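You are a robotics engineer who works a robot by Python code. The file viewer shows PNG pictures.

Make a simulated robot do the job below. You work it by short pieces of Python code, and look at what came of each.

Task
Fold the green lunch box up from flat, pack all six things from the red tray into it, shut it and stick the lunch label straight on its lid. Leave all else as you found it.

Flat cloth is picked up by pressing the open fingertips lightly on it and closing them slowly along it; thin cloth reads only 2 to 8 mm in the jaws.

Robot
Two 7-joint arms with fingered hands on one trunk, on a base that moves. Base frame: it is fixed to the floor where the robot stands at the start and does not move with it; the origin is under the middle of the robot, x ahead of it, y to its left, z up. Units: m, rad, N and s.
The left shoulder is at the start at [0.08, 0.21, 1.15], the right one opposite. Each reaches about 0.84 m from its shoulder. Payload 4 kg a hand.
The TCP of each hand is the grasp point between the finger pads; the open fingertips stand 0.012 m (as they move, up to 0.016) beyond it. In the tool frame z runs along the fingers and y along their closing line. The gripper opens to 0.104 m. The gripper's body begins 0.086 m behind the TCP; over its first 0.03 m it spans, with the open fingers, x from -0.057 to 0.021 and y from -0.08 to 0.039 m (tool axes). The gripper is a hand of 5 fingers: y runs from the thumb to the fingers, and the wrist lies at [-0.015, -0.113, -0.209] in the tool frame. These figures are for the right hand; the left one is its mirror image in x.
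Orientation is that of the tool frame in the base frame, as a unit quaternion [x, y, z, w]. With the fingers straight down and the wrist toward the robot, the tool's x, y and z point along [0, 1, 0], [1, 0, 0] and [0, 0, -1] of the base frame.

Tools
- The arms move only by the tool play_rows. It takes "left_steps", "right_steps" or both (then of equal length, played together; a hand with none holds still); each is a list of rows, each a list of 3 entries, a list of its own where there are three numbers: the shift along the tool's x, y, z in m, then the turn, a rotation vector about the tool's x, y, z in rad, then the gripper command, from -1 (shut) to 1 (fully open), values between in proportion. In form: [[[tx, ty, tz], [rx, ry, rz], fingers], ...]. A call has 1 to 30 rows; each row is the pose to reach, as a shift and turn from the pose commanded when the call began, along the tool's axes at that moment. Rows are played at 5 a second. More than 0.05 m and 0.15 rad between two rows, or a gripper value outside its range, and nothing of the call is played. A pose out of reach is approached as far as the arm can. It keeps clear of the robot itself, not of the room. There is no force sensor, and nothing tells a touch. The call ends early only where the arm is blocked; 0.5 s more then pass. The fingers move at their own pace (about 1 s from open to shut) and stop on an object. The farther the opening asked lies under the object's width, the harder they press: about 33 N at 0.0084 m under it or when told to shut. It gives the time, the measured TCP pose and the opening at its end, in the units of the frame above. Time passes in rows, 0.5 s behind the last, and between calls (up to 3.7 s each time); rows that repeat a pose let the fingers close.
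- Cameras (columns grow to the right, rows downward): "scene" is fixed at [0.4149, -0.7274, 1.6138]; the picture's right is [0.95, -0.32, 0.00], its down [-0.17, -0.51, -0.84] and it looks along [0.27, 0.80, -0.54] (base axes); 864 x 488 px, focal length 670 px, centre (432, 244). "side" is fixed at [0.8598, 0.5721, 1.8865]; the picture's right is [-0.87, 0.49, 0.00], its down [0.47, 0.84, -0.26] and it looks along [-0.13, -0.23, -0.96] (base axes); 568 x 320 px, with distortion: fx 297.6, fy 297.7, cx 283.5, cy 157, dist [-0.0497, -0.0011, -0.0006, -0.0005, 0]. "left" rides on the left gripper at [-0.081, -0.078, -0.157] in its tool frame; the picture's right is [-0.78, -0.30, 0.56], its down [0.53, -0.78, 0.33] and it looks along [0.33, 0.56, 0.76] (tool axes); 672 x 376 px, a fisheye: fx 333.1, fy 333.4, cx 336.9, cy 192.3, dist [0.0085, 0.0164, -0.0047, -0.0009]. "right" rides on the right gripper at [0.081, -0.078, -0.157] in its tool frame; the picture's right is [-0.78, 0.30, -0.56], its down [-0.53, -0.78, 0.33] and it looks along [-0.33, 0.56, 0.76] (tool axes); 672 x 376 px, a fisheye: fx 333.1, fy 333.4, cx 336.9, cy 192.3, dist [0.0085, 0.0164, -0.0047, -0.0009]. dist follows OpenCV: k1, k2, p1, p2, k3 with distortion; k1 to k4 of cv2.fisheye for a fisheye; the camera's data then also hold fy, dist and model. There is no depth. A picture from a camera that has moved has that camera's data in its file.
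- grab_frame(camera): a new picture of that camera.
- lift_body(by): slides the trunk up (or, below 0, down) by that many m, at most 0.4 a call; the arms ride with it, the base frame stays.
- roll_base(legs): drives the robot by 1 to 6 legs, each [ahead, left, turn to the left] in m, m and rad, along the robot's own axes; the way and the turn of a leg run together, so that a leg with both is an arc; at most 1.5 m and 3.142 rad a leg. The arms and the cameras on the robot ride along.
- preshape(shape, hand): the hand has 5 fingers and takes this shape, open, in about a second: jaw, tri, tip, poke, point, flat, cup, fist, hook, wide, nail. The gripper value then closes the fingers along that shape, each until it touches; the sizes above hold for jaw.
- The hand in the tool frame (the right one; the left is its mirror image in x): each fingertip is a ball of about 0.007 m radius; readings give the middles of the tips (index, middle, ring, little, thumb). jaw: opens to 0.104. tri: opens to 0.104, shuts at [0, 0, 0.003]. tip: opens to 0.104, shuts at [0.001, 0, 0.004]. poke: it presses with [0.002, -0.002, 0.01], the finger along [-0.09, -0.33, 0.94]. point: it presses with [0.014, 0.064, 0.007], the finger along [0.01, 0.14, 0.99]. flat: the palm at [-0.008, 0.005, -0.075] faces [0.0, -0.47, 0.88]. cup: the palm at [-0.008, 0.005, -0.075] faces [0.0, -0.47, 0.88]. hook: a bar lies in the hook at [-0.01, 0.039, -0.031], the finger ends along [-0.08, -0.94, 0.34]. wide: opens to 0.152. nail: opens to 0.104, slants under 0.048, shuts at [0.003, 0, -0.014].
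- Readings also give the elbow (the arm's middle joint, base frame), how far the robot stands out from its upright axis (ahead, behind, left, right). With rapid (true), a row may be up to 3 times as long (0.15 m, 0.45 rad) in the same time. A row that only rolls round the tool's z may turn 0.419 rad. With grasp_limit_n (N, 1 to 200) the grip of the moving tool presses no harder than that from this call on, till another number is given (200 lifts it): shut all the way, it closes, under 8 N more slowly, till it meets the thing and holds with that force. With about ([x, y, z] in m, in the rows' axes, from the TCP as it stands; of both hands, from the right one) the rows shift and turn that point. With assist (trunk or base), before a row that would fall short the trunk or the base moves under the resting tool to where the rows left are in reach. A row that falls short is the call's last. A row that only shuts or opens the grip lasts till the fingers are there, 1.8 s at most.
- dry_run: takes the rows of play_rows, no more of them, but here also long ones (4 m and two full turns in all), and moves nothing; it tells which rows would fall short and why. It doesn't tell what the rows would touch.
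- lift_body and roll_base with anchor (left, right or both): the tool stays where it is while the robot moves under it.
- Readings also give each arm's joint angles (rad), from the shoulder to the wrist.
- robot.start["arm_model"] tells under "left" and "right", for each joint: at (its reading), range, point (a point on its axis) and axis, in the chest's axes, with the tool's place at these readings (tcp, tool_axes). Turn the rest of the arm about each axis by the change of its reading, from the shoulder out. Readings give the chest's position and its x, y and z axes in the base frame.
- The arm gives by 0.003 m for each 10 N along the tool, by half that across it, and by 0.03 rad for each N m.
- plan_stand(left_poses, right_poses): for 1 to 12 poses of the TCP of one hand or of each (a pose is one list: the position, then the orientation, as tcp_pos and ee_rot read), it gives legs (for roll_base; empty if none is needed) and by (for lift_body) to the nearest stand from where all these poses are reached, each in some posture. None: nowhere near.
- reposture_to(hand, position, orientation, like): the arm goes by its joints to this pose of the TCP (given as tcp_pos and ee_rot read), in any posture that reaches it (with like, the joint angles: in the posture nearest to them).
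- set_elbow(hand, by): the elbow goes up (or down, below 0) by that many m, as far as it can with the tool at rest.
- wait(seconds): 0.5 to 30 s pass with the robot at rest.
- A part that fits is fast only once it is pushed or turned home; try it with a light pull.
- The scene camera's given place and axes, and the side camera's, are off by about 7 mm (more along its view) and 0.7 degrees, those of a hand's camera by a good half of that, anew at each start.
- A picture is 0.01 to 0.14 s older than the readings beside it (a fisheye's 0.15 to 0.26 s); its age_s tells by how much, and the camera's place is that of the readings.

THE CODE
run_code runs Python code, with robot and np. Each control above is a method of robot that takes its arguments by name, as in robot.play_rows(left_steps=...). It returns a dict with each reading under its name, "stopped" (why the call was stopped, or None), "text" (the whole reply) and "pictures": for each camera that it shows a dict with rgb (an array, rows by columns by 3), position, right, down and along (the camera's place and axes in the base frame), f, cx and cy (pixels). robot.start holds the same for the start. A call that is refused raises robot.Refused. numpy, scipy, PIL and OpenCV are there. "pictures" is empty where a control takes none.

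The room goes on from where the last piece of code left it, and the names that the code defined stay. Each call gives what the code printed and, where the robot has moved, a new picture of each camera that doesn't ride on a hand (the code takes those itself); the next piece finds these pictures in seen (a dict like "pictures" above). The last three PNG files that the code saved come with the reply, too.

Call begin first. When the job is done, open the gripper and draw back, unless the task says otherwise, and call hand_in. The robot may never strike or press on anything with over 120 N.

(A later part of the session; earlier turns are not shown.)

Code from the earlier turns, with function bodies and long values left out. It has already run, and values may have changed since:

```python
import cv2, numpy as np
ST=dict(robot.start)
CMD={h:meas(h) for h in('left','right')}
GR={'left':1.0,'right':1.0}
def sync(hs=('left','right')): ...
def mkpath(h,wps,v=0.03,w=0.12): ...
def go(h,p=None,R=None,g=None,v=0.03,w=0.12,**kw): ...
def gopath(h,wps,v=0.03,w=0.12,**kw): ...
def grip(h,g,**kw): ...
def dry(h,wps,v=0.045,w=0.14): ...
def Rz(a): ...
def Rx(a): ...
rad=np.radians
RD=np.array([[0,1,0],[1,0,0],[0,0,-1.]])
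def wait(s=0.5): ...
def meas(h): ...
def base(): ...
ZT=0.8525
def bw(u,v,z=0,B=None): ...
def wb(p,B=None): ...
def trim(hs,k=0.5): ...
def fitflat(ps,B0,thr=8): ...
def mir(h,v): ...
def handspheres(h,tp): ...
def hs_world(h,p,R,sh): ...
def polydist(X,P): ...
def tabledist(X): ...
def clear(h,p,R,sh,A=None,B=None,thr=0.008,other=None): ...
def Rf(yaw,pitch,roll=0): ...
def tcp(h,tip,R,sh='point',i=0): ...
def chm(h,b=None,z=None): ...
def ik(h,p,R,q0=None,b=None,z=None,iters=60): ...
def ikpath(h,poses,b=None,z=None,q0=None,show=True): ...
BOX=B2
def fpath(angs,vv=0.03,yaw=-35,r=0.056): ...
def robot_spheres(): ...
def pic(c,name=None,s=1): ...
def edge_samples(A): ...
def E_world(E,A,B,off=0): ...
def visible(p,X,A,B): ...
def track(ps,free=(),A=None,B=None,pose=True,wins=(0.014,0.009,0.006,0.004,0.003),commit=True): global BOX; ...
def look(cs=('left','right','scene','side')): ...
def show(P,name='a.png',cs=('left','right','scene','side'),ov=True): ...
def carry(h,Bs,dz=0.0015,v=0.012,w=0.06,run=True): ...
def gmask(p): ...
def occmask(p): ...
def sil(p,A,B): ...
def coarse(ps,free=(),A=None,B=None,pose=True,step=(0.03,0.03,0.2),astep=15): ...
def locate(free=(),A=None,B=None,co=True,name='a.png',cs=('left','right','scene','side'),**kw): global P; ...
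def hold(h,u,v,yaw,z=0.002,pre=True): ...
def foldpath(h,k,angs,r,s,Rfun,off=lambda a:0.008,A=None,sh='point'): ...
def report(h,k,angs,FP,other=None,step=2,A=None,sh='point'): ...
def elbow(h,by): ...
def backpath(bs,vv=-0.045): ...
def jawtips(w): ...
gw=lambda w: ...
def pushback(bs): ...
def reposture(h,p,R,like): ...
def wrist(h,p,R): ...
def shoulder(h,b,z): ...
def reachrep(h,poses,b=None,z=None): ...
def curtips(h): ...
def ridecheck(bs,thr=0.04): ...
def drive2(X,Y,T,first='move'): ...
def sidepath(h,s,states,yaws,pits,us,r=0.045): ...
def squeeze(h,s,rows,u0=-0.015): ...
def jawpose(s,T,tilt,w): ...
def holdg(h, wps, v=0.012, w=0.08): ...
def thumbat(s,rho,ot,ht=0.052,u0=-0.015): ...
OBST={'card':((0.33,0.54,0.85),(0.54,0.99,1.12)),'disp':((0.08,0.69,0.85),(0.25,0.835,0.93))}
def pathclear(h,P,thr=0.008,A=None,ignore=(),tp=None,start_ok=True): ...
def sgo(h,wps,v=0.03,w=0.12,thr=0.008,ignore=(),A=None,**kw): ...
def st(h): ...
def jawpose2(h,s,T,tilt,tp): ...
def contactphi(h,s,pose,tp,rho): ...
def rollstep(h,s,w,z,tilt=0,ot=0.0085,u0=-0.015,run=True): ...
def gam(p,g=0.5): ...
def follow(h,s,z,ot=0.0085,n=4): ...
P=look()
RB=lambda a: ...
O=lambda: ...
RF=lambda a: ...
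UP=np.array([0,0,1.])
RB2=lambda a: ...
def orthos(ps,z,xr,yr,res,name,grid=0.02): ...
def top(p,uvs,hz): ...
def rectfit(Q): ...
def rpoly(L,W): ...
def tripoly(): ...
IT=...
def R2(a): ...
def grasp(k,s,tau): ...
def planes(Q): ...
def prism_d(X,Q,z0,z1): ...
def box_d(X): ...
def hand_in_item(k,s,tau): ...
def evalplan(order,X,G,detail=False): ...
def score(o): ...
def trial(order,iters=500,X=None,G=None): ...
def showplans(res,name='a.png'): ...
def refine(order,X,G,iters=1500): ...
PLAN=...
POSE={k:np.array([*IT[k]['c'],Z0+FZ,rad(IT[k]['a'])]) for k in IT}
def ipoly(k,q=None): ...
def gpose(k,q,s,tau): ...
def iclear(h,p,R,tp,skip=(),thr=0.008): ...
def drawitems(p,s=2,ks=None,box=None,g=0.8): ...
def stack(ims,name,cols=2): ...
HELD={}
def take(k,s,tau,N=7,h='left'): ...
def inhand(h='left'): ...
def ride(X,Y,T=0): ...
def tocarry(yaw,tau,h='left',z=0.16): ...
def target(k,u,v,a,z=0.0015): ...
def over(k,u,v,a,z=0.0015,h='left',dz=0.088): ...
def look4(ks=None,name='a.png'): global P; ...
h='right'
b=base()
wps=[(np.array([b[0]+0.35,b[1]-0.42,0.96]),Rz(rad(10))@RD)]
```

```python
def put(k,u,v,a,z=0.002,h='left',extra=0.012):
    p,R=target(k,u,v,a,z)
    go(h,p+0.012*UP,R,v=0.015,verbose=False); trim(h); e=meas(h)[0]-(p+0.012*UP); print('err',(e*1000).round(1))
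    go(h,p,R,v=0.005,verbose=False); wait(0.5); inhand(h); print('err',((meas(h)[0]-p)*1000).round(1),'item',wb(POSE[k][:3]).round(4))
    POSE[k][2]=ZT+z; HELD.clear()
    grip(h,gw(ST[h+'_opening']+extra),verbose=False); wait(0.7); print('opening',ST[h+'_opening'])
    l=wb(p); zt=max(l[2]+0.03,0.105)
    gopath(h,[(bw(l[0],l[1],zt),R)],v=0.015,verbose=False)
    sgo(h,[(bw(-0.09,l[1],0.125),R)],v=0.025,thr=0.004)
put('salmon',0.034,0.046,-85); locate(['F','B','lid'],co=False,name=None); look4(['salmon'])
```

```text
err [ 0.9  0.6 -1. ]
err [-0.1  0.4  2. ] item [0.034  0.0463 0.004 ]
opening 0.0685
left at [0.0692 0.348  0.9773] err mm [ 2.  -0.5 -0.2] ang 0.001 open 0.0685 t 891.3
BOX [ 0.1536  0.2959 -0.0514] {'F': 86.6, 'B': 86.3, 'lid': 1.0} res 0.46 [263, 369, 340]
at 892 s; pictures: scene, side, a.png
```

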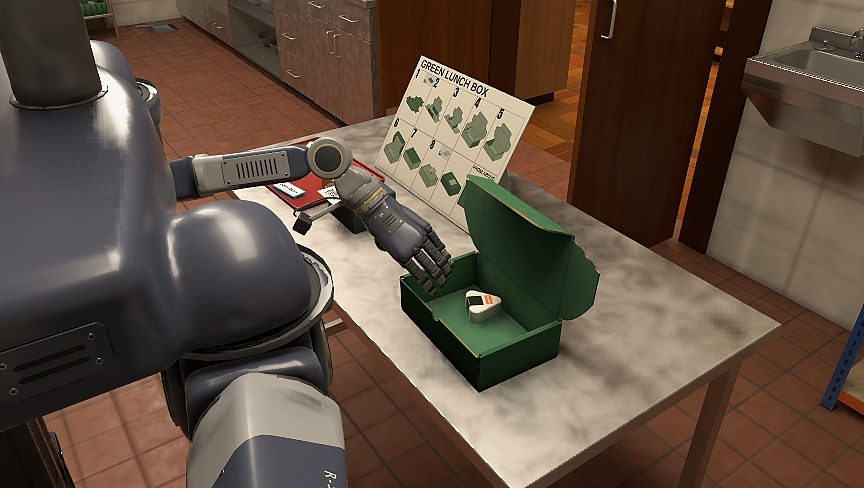

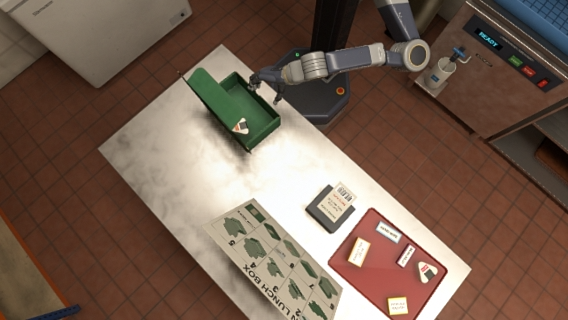

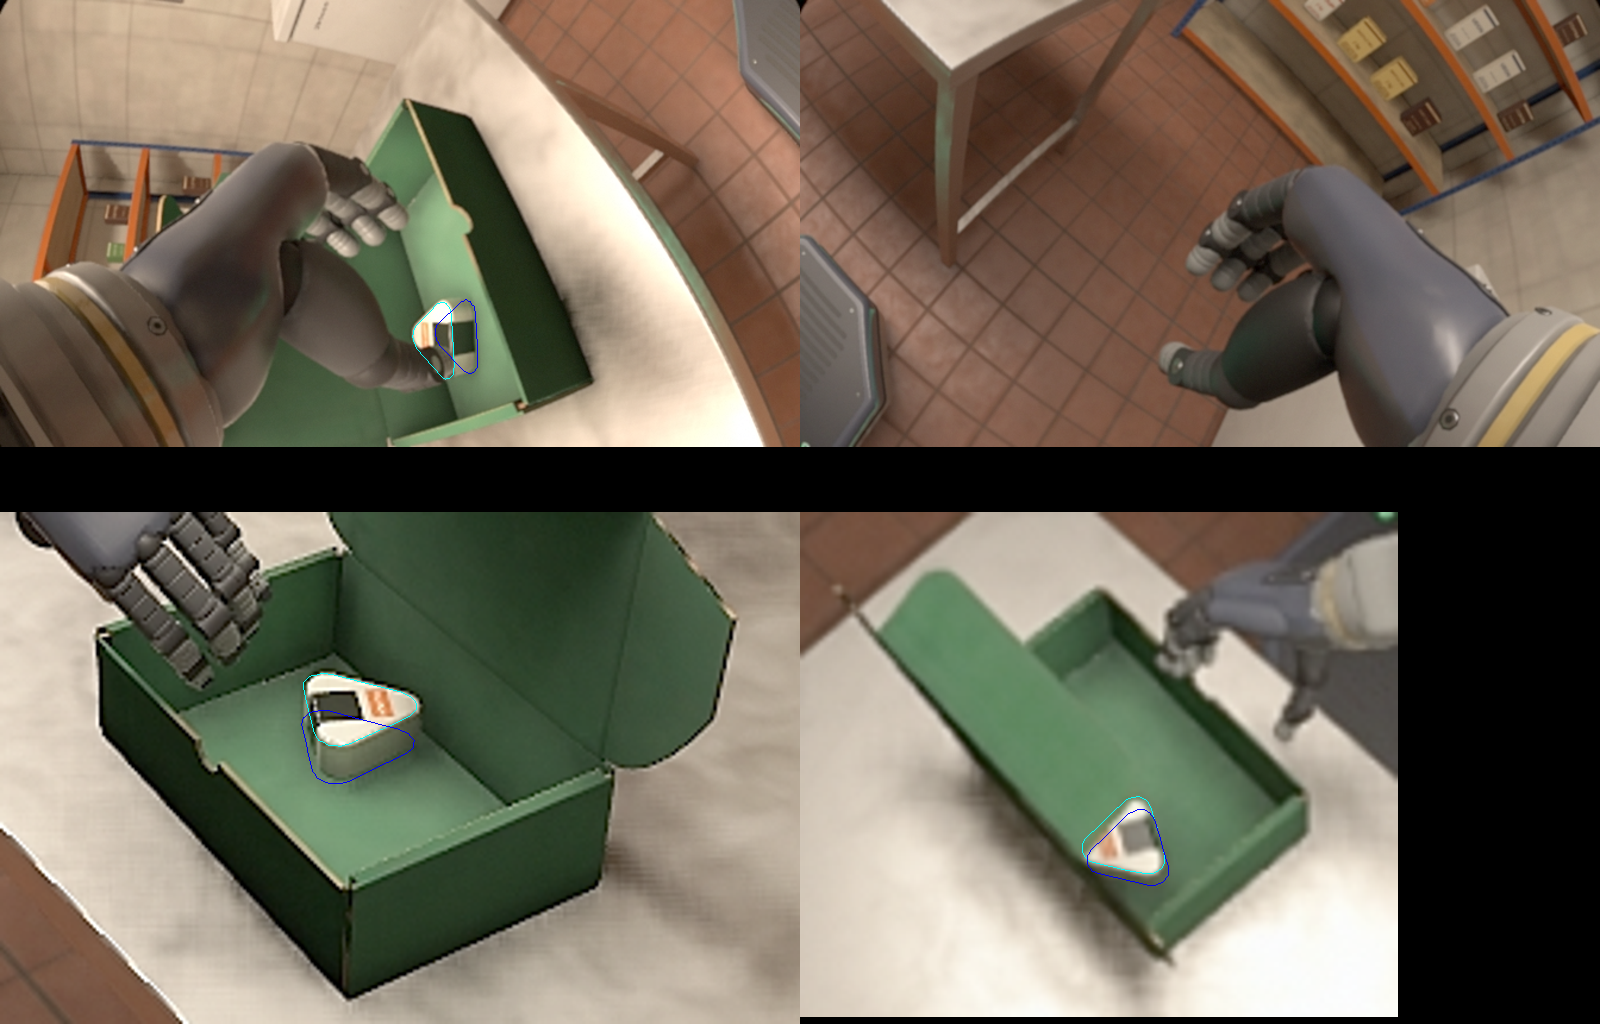

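```python
def approach(k,s,tau,gap=0.02,h='left',dz=0.045):
    p,R=gpose(k,POSE[k],s,tau); g=gw(IT[k]['w']+gap)
    print(k,iclear(h,p,R,jawtips(IT[k]['w']+gap),skip=(k,)))
    wps=[(np.r_[p[:2],ZT+0.13],R,g),(p+dz*UP,R,g)]; reachrep(h,mkpath(h,wps+[(p,R)])); r=dry(h,wps+[(p,R)]); assert 'every row is in reach' in r['text']
    sgo(h,wps,v=0.03,thr=0.012); trim(h); wait(0.5); print(ST[h+'_joint angles'],ST[h+'_opening'])
    drawitems(pic(h),1.6).save('b.png')
tocarry(-50,15); ride(-0.43,0.88)
approach('plum',0,12,gap=0.018)
```

```text
every row is in reach
left fingertips at the last pose, as now bent (base frame): [[0.667, 0.123, 1.008], [0.676, 0.137, 1.012], [0.685, 0.149, 1.02], [0.692, 0.158, 1.037], [0.6, 0.175, 1.01]]
left at [0.0326 0.3711 1.0122] err mm [-0.4  0.9 -0.3] ang 0.004 open 0.0685 t 894.6
[1.293, 0.956, -1.524, 2.046, 0.951, -1.168, -0.309]
ride: clear
base [-0.4306  0.8656  0.0025] None
plum {'rim': (3.6, 'tht'), 'floor': (4.5, 'f0t')}
left shoulder-wrist 0.31..0.42 wrist ahead 0.38..0.43 left 0.27..0.31 z 1.08..1.21
every row is in reach
left fingertips at the last pose, as now bent (base frame): [[0.535, 0.876, 0.872], [0.541, 0.891, 0.876], [0.547, 0.905, 0.883], [0.553, 0.916, 0.899], [0.459, 0.914, 0.874]]
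left at [0.1063 1.1266 0.921 ] err mm [ 1.8 -2.1  1. ] ang 0.004 open 0.0789 t 901.6
[1.154, 0.871, -1.477, 1.559, 0.916, -0.962, -0.421] 0.0789
at 903 s; pictures: scene, side, b.png
```

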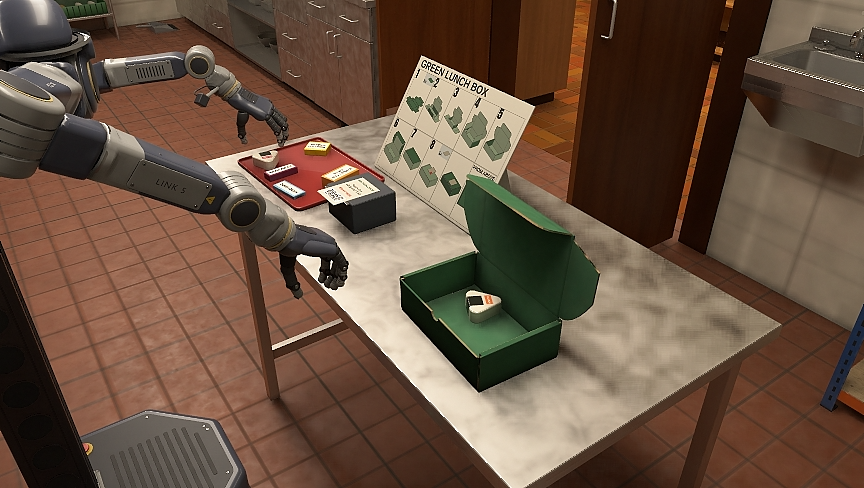

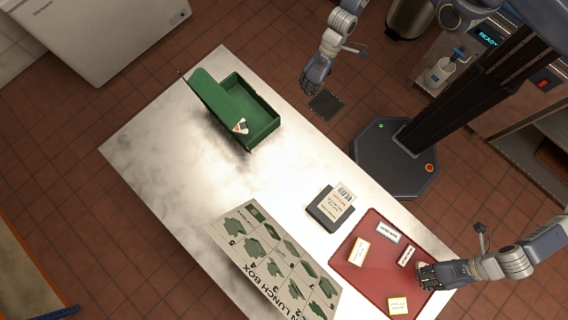

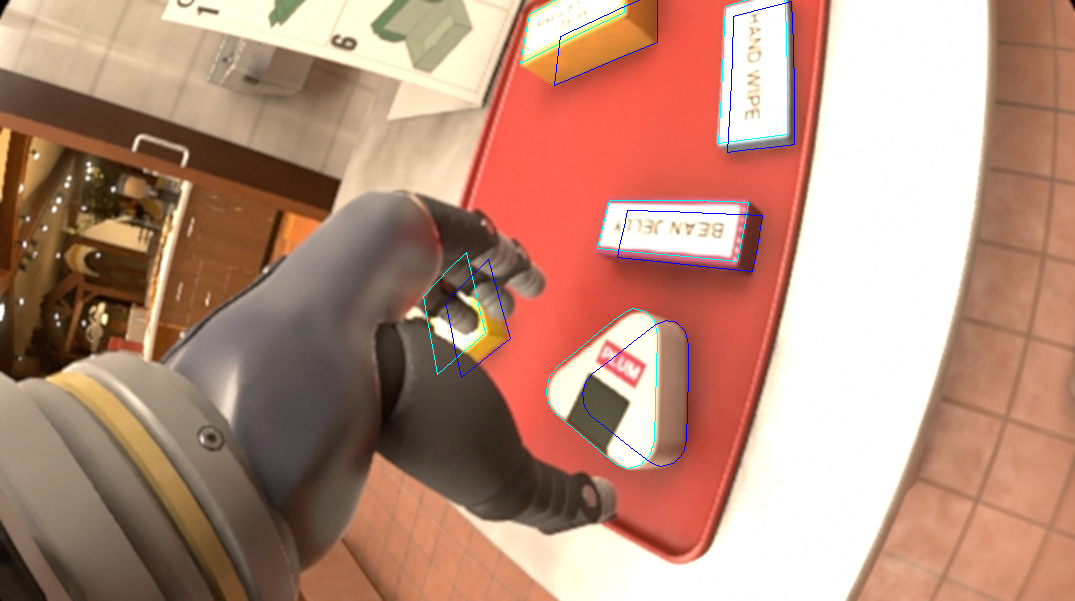

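```python
take('plum',0,12)
```

```text
{'rim': (4.7, 'tht'), 'floor': (5.5, 'f0t')}
err [-0.2 -0.6  0.3]
opening 0.0559 tips in item [[0.0357, -0.006, 0.0141], [0.0356, 0.0114, 0.0175], [0.036, 0.0273, 0.0245], [0.0442, 0.0396, 0.0399], [-0.037, 0.0004, 0.0159]]
opening 0.0559
at 910 s; pictures: scene, side, a.png
```

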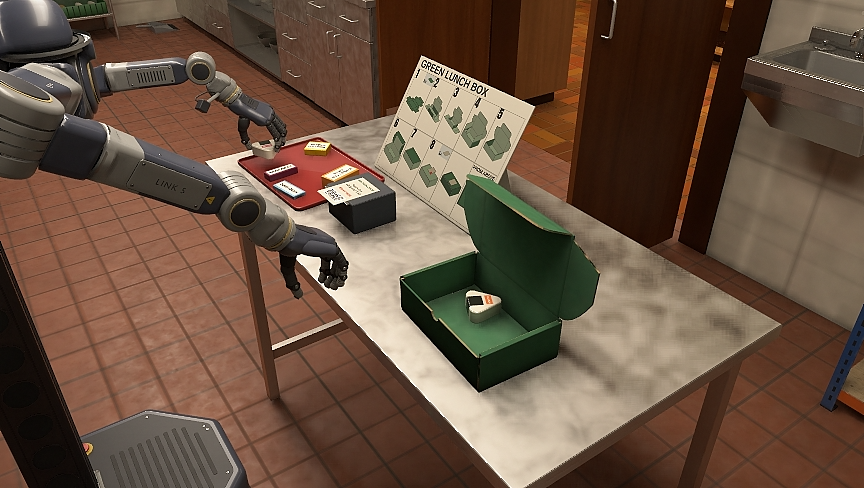

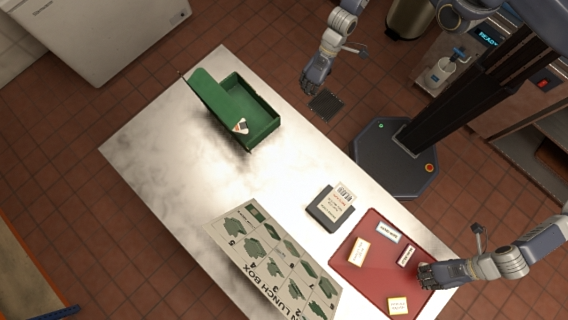

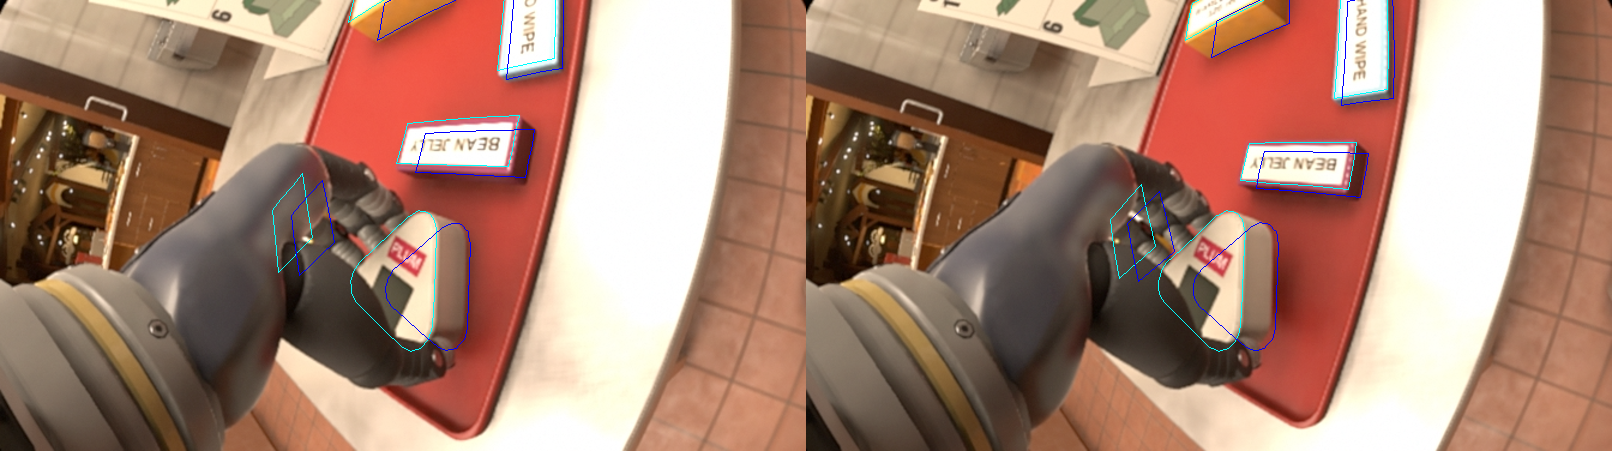

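```python
def polygap(k,q):
    Q=ipoly(k,q); out={}
    for j in IT:
        if j==k: continue
        Q2=ipoly(j); n,d=planes(Q); n2,d2=planes(Q2); g=max((Q2@n.T-d).min(0).max(),(Q@n2.T-d2).min(0).max())
        if g<0.02: out[j]=round(float(g)*1000,1)
    L=(Q-BOX[:2])@R2(BOX[2]); return out,L.min(0).round(3),L.max(0).round(3)
tocarry(-65,12); ride(-0.43,0.18); inhand()
if ST['left_joint angles'][1]<0.7: elbow('left',0.1); sync(['left'])
locate(['F','B','lid'],co=False,name=None)
uva=(-0.034,0.028,-82); print(polygap('plum',np.r_[bw(*uva[:2],0),BOX[2]+rad(uva[2])]))
over('plum',*uva); print(ST['left_opening']); drawitems(pic('left'),1.4,['salmon','plum']).save('b.png')
assert ST['left_opening']>0.052
put('plum',*uva); locate(['F','B','lid'],co=False,name=None); look4(['salmon','plum'])
```

```text
every row is in reach
left fingertips at the last pose, as now bent (base frame): [[0.464, 0.779, 1.009], [0.477, 0.79, 1.013], [0.489, 0.8, 1.02], [0.503, 0.802, 1.035], [0.421, 0.837, 1.011]]
left at [0.0273 1.0552 1.0128] err mm [-2.  -0.4  0.3] ang 0.005 open 0.0559 t 911.8
[1.201, 1.019, -1.447, 1.885, 1.262, -1.185, -0.642]
ride: clear
base [-0.4324  0.1657  0.0055] None
BOX [ 0.1544  0.2965 -0.0523] {'F': 86.2, 'B': 87.0, 'lid': 0.2} res 0.39 [191, 377, 349]
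({'salmon': 4.4}, array([-0.065, -0.005]), array([0.002, 0.058]))
left shoulder-wrist 0.41..0.49 wrist ahead 0.47..0.52 left 0.27..0.27 z 1.08..1.18
0 base:f0t 5 | table:f0t 7 {}
0.03  {}
0.06  {}
every row is in reach
left fingertips at the last pose, as now bent (base frame): [[0.738, 0.099, 0.866], [0.754, 0.105, 0.869], [0.768, 0.111, 0.876], [0.783, 0.108, 0.891], [0.718, 0.169, 0.868]]
left at [0.1212 0.3307 0.9568] err mm [-0.4  4.9 -2.4] ang 0.004 open 0.0567 t 919.8
[0.873, 1.044, -1.358, 1.354, 1.532, -1.178, -1.25]
0.0561
err [ 0.5  0.5 -0.7]
err [-0.5 -0.2  1.6] item [-0.0345  0.0278  0.0036]
opening 0.0672
left at [0.062  0.3297 0.9784] err mm [-3.9  1.   0.9] ang 0.005 open 0.0672 t 929.3
BOX [ 0.1535  0.2967 -0.0481] {'F': 86.4, 'B': 85.5, 'lid': 2.0} res 0.42 [141, 359, 336]
at 930 s; pictures: scene, side, b.png, a.png
```

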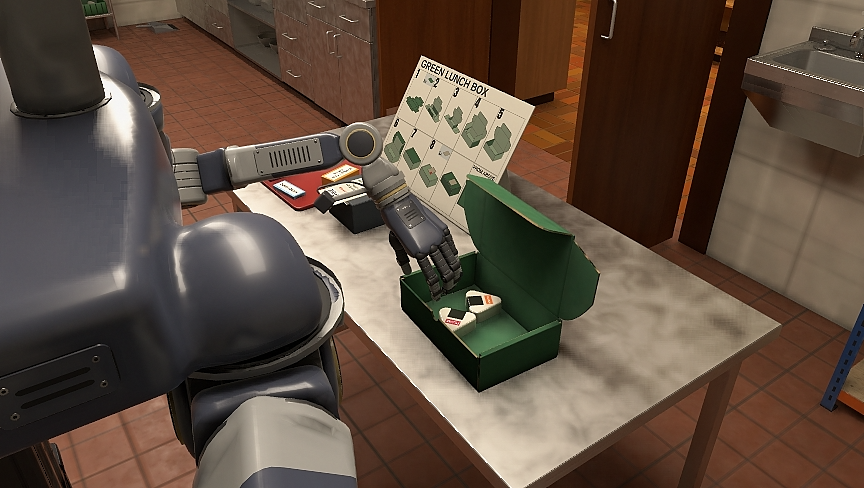

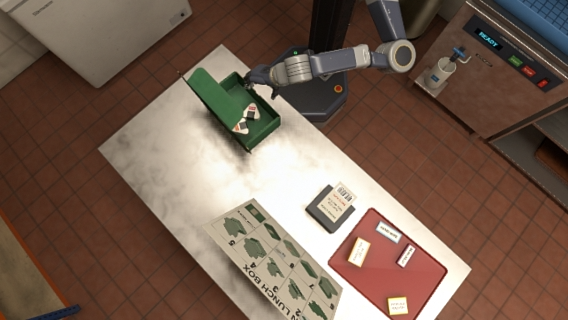

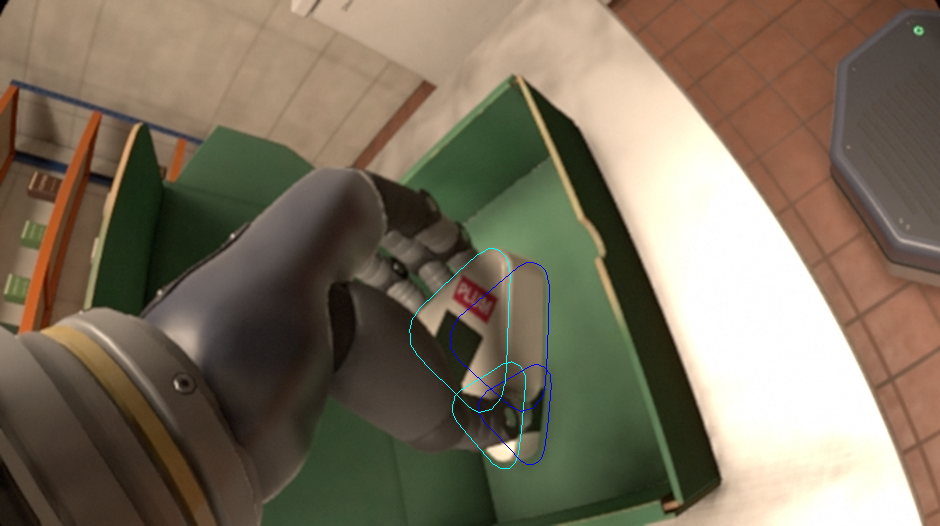

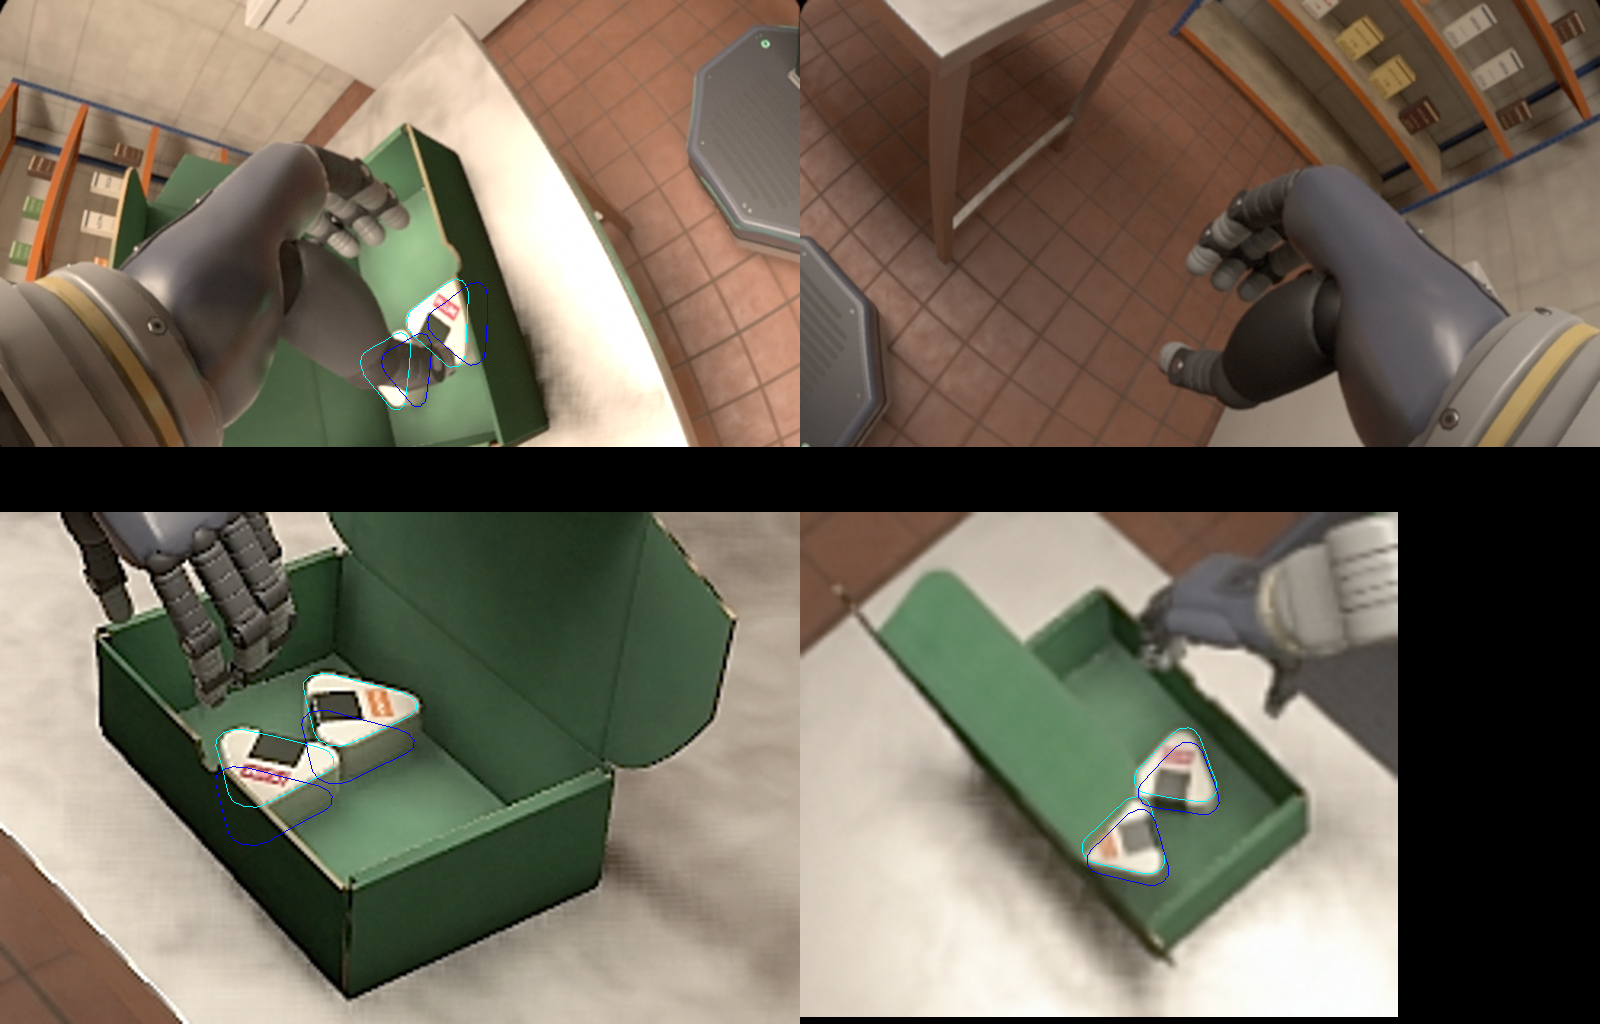

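```python
IT['jelly']['hz']=0.0145; IT['wipe']['hz']=0.012; IT['radish']['hz']=0.015
tocarry(-70,6); ride(-0.41,0.88)
approach('jelly',-0.006,0,gap=0.016)
```

```text
every row is in reach
left fingertips at the last pose, as now bent (base frame): [[0.653, 0.099, 1.009], [0.667, 0.108, 1.011], [0.68, 0.117, 1.017], [0.691, 0.124, 1.031], [0.609, 0.169, 1.011]]
left at [0.0262 0.3589 1.013 ] err mm [-1.4  3.3  0.5] ang 0.005 open 0.0672 t 931.2
[1.234, 1.042, -1.414, 1.81, 1.457, -1.267, -0.798]
ride: clear
base [-0.4014  0.8839 -0.0205] None
jelly {'wipe': (3.0, 'f0t'), 'floor': (0.6, 'f1t')}
left shoulder-wrist 0.38..0.48 wrist ahead 0.44..0.51 left 0.29..0.30 z 1.08..1.21
every row is in reach
left fingertips at the last pose, as now bent (base frame): [[0.531, 0.782, 0.87], [0.547, 0.789, 0.87], [0.562, 0.794, 0.874], [0.577, 0.798, 0.887], [0.506, 0.861, 0.87]]
left at [0.1089 1.0459 0.9183] err mm [ 1.5 -2.8  1.8] ang 0.004 open 0.0419 t 938.1
[0.859, 0.988, -1.398, 1.262, 1.559, -1.262, -1.187] 0.0419
at 940 s; pictures: scene, side, b.png
```

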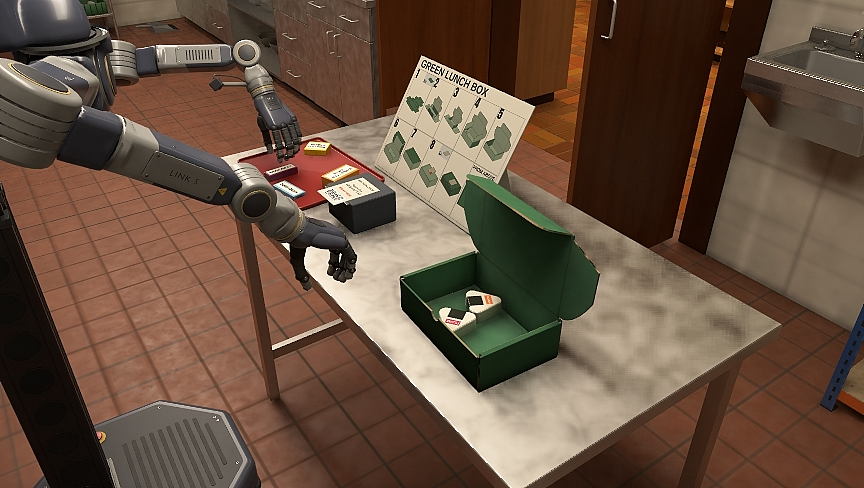

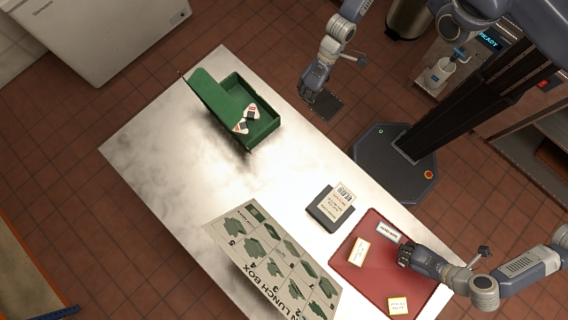

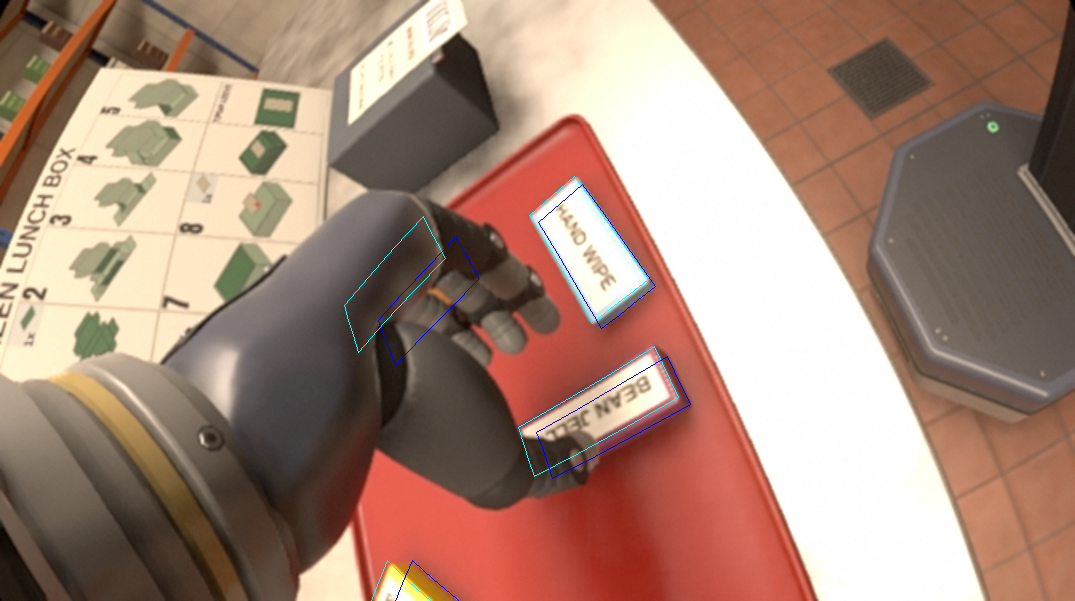

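```python
take('jelly',-0.006,0,N=7)
```

```text
{'jelly': (7.8, 'f1t'), 'wipe': (4.1, 'f0t'), 'floor': (2.6, 'f1t')}
err [-0.3 -0.9  1.6]
opening 0.025 tips in item [[0.0195, -0.0122, 0.012], [0.0198, 0.0051, 0.0123], [0.0175, 0.0221, 0.0143], [0.0173, 0.0364, 0.028], [-0.021, -0.0068, 0.0132]]
opening 0.0243
at 946 s; pictures: scene, side, a.png
```

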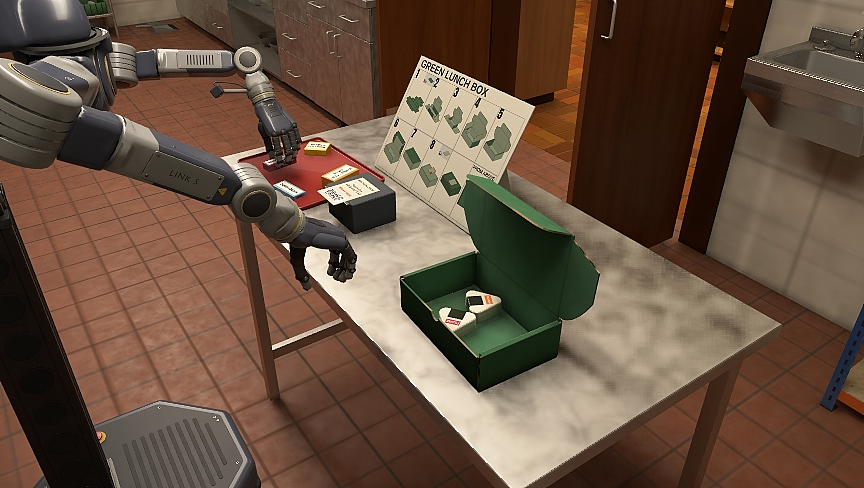

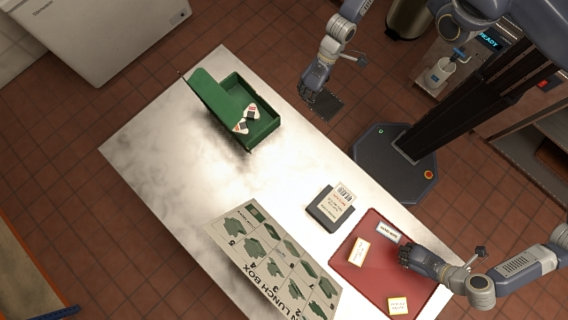

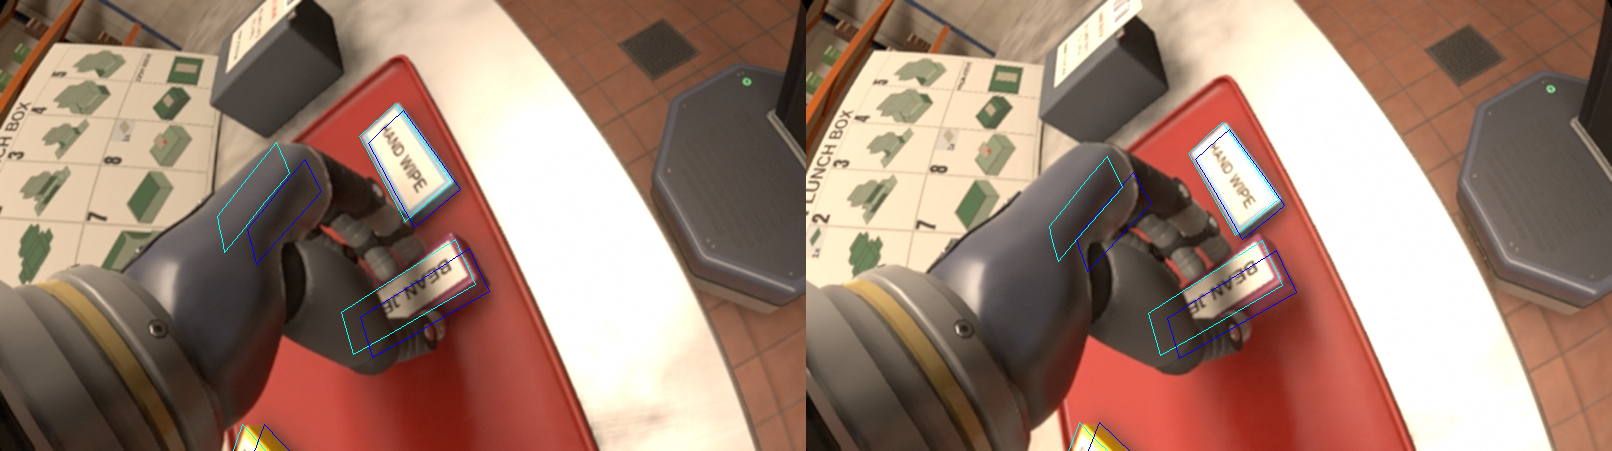

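```python
tocarry(-25,0); ride(-0.44,0.10); inhand()
if ST['left_joint angles'][1]<0.7: elbow('left',0.1); sync(['left'])
locate(['F','B','lid'],co=False,name=None)
uva=(-0.026,-0.055,-1); print(polygap('jelly',np.r_[bw(*uva[:2],0),BOX[2]+rad(uva[2])]))
over('jelly',*uva); print(ST['left_opening']); drawitems(pic('left'),1.4,['salmon','plum','jelly']).save('b.png')
assert ST['left_opening']>0.02
put('jelly',*uva,extra=0.009); locate(['F','B','lid'],co=False,name=None); look4(['salmon','plum','jelly'])
```

```text
every row is in reach
left fingertips at the last pose, as now bent (base frame): [[0.485, 0.826, 1.009], [0.488, 0.843, 1.009], [0.488, 0.859, 1.012], [0.49, 0.875, 1.024], [0.445, 0.838, 1.009]]
left at [0.0601 1.0746 1.0137] err mm [1.5 0.8 1.2] ang 0.012 open 0.0253 t 949.1
[1.239, 0.962, -1.48, 2.002, 0.89, -1.241, 0.234]
ride: clear
base [-0.4392  0.0761 -0.0065] None
BOX [ 0.1546  0.2966 -0.0476] {'F': 87.1, 'B': 86.0, 'lid': 1.9} res 0.39 [241, 374, 343]
({'plum': 12.8}, array([-0.039, -0.094]), array([-0.013, -0.016]))
left shoulder-wrist 0.34..0.43 wrist ahead 0.39..0.45 left 0.19..0.19 z 1.08..1.18
0 base:f1t 3 | F:thp 9 | table:f1t 5 {}
0.03  {}
0.06  {}
every row is in reach
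left fingertips at the last pose, as now bent (base frame): [[0.78, 0.048, 0.864], [0.775, 0.066, 0.864], [0.771, 0.08, 0.868], [0.767, 0.096, 0.88], [0.738, 0.046, 0.865]]
left at [0.1271 0.2409 0.9557] err mm [ 0.5  4.3 -0.6] ang 0.007 open 0.0254 t 957.5
[0.846, 0.883, -1.393, 1.644, 0.506, -1.204, 0.648]
0.0254
err [-0.5  1.1 -1.1]
err [-1.1  1.8  1.6] item [-0.0271 -0.0532  0.0036]
opening 0.0328
left at [0.0613 0.2413 0.9789] err mm [-0.5  1.6  1.4] ang 0.005 open 0.0328 t 967.7
BOX [ 0.1549  0.2955 -0.0439] {'F': 86.7, 'B': 86.2, 'lid': 1.6} res 0.41 [281, 320, 309]
at 969 s; pictures: scene, side, b.png, a.png
```

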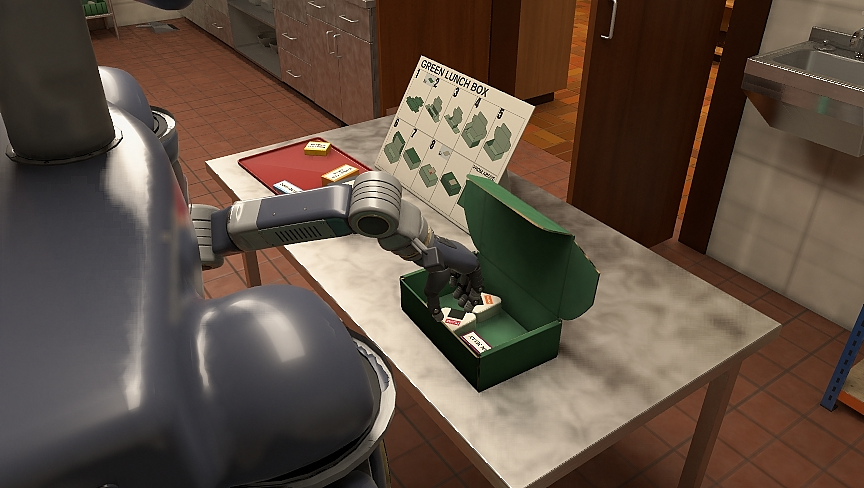

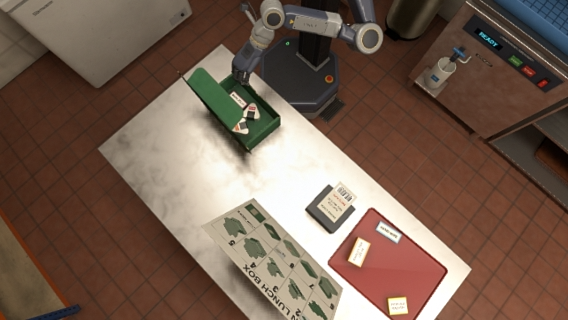

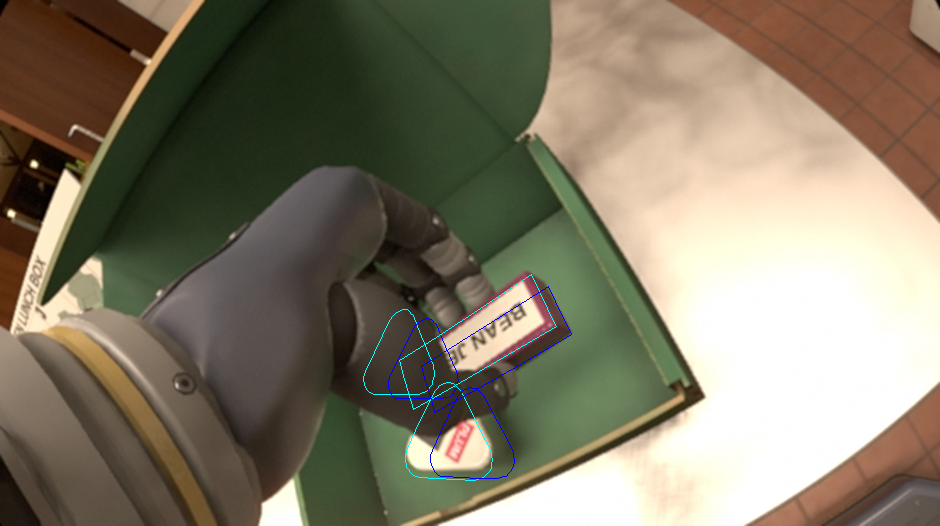

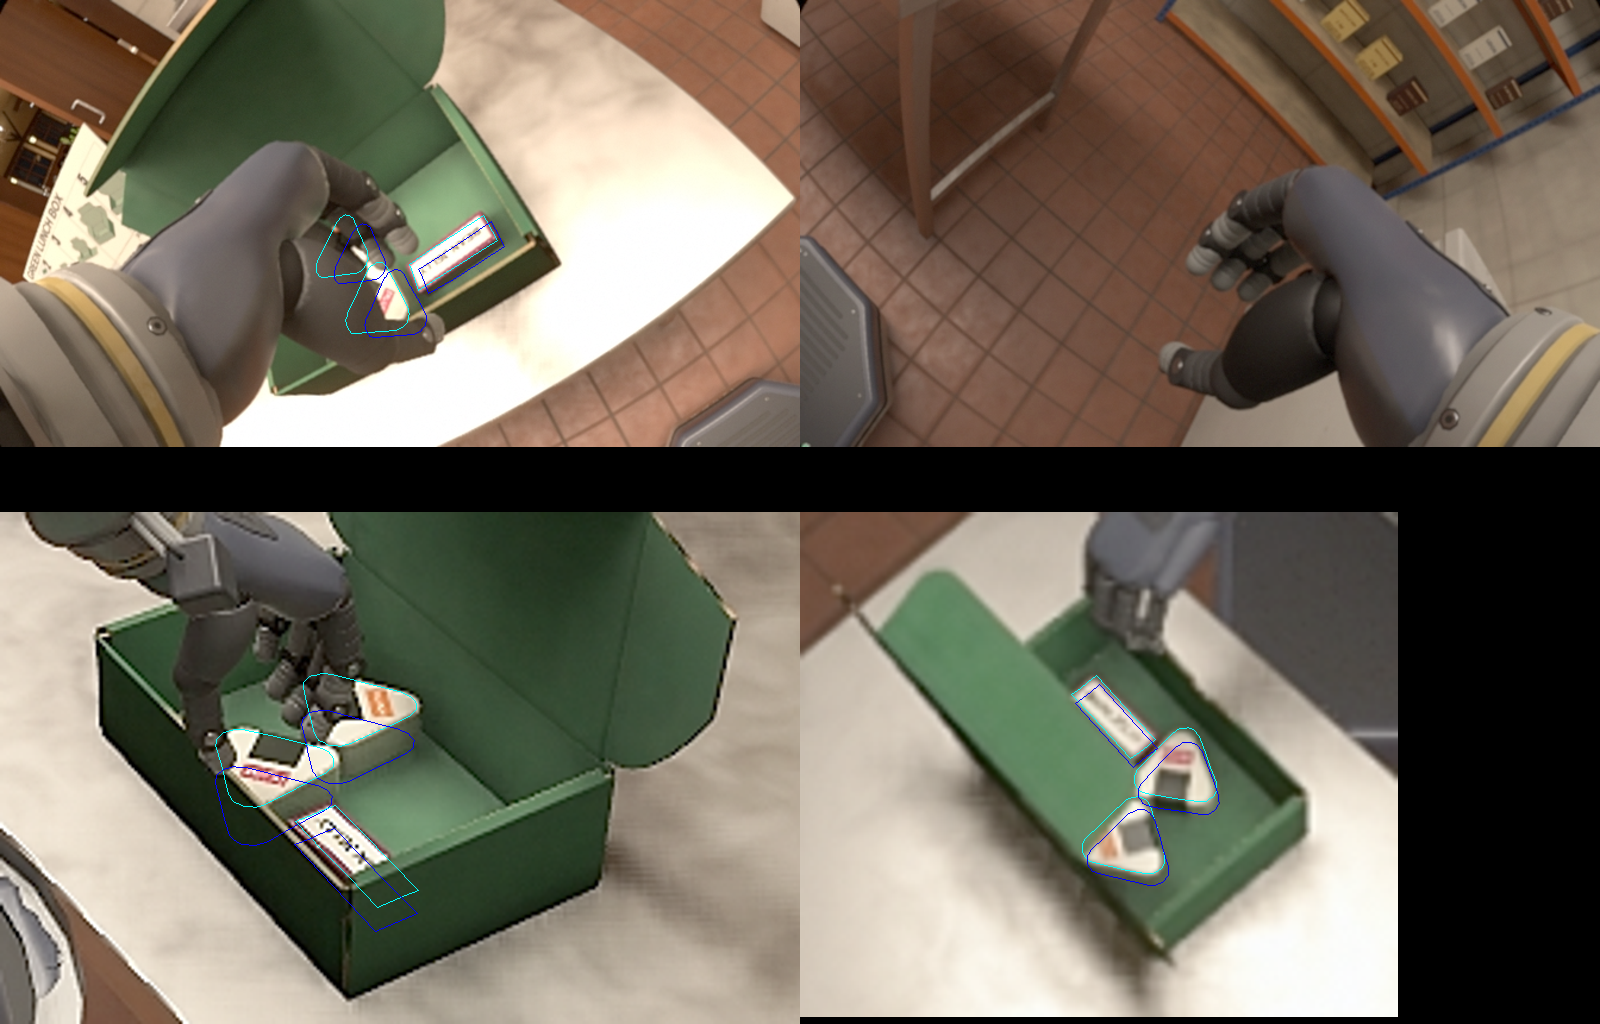

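```python
tocarry(-40,0); ride(-0.39,0.80)
approach('tea',-0.007,0,gap=0.02,dz=0.04)
```

```text
every row is in reach
left fingertips at the last pose, as now bent (base frame): [[0.67, 0.033, 1.007], [0.677, 0.048, 1.007], [0.685, 0.064, 1.011], [0.693, 0.076, 1.024], [0.628, 0.058, 1.008]]
left at [0.0215 0.2656 1.0125] err mm [ 0.7 -0.7  0. ] ang 0.004 open 0.0328 t 970.5
[1.285, 1.005, -1.47, 1.943, 1.154, -1.185, -0.14]
ride: clear
base [-0.3919  0.7912 -0.0015] None
tea {}
left shoulder-wrist 0.35..0.54 wrist ahead 0.41..0.58 left 0.25..0.28 z 1.09..1.21
every row is in reach
left fingertips at the last pose, as now bent (base frame): [[0.66, 0.707, 0.884], [0.675, 0.716, 0.884], [0.689, 0.724, 0.888], [0.703, 0.731, 0.9], [0.639, 0.751, 0.885]]
left at [0.2098 0.9256 0.9265] err mm [2.3 0.5 0.5] ang 0.0 open 0.0636 t 978.1
[0.511, 1.093, -1.255, 0.885, 1.581, -1.15, -1.105] 0.0636
at 980 s; pictures: scene, side, b.png
```

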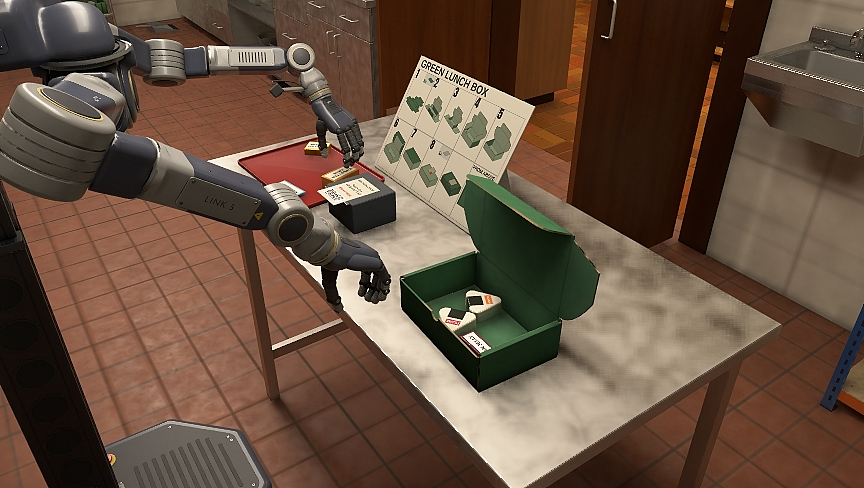

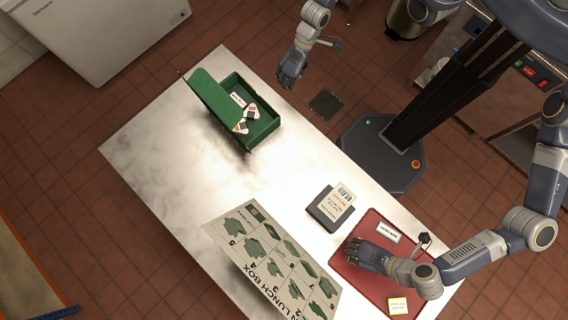

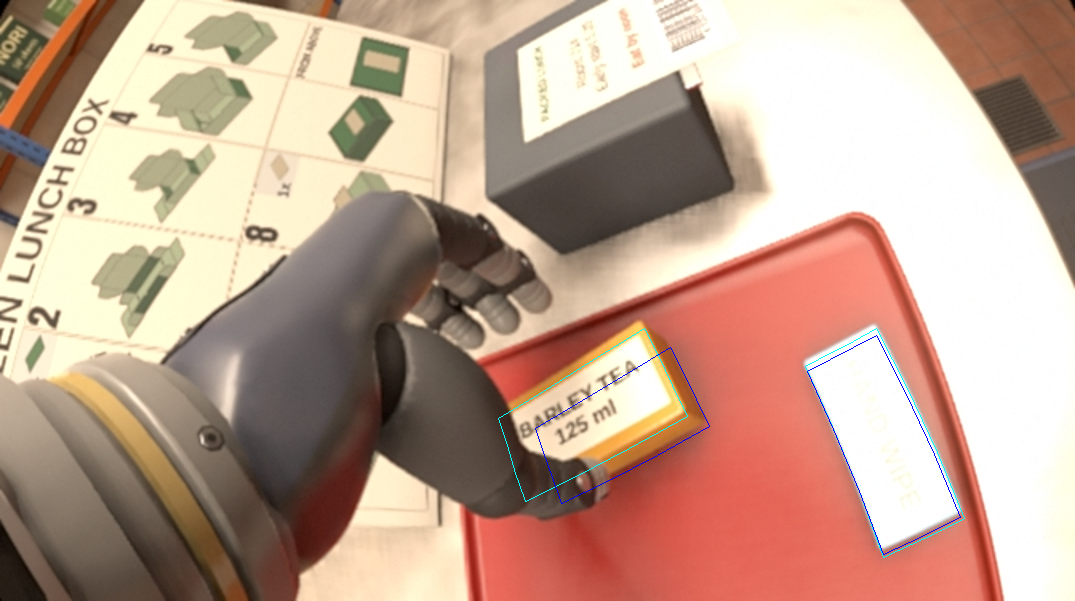

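```python
IT['tea']['hz']=0.028; POSE['tea'][1]-=0.001; Plab=[pic('left')]
take('tea',-0.006,0,N=12)
```

```text
{}
err [-0.1 -0.5  0.9]
opening 0.0396 tips in item [[0.0255, -0.0127, 0.0254], [0.0263, 0.0058, 0.0248], [0.0266, 0.0216, 0.0296], [0.0228, 0.0371, 0.0404], [-0.0301, -0.008, 0.0263]]
opening 0.0396
at 986 s; pictures: scene, side, a.png
```

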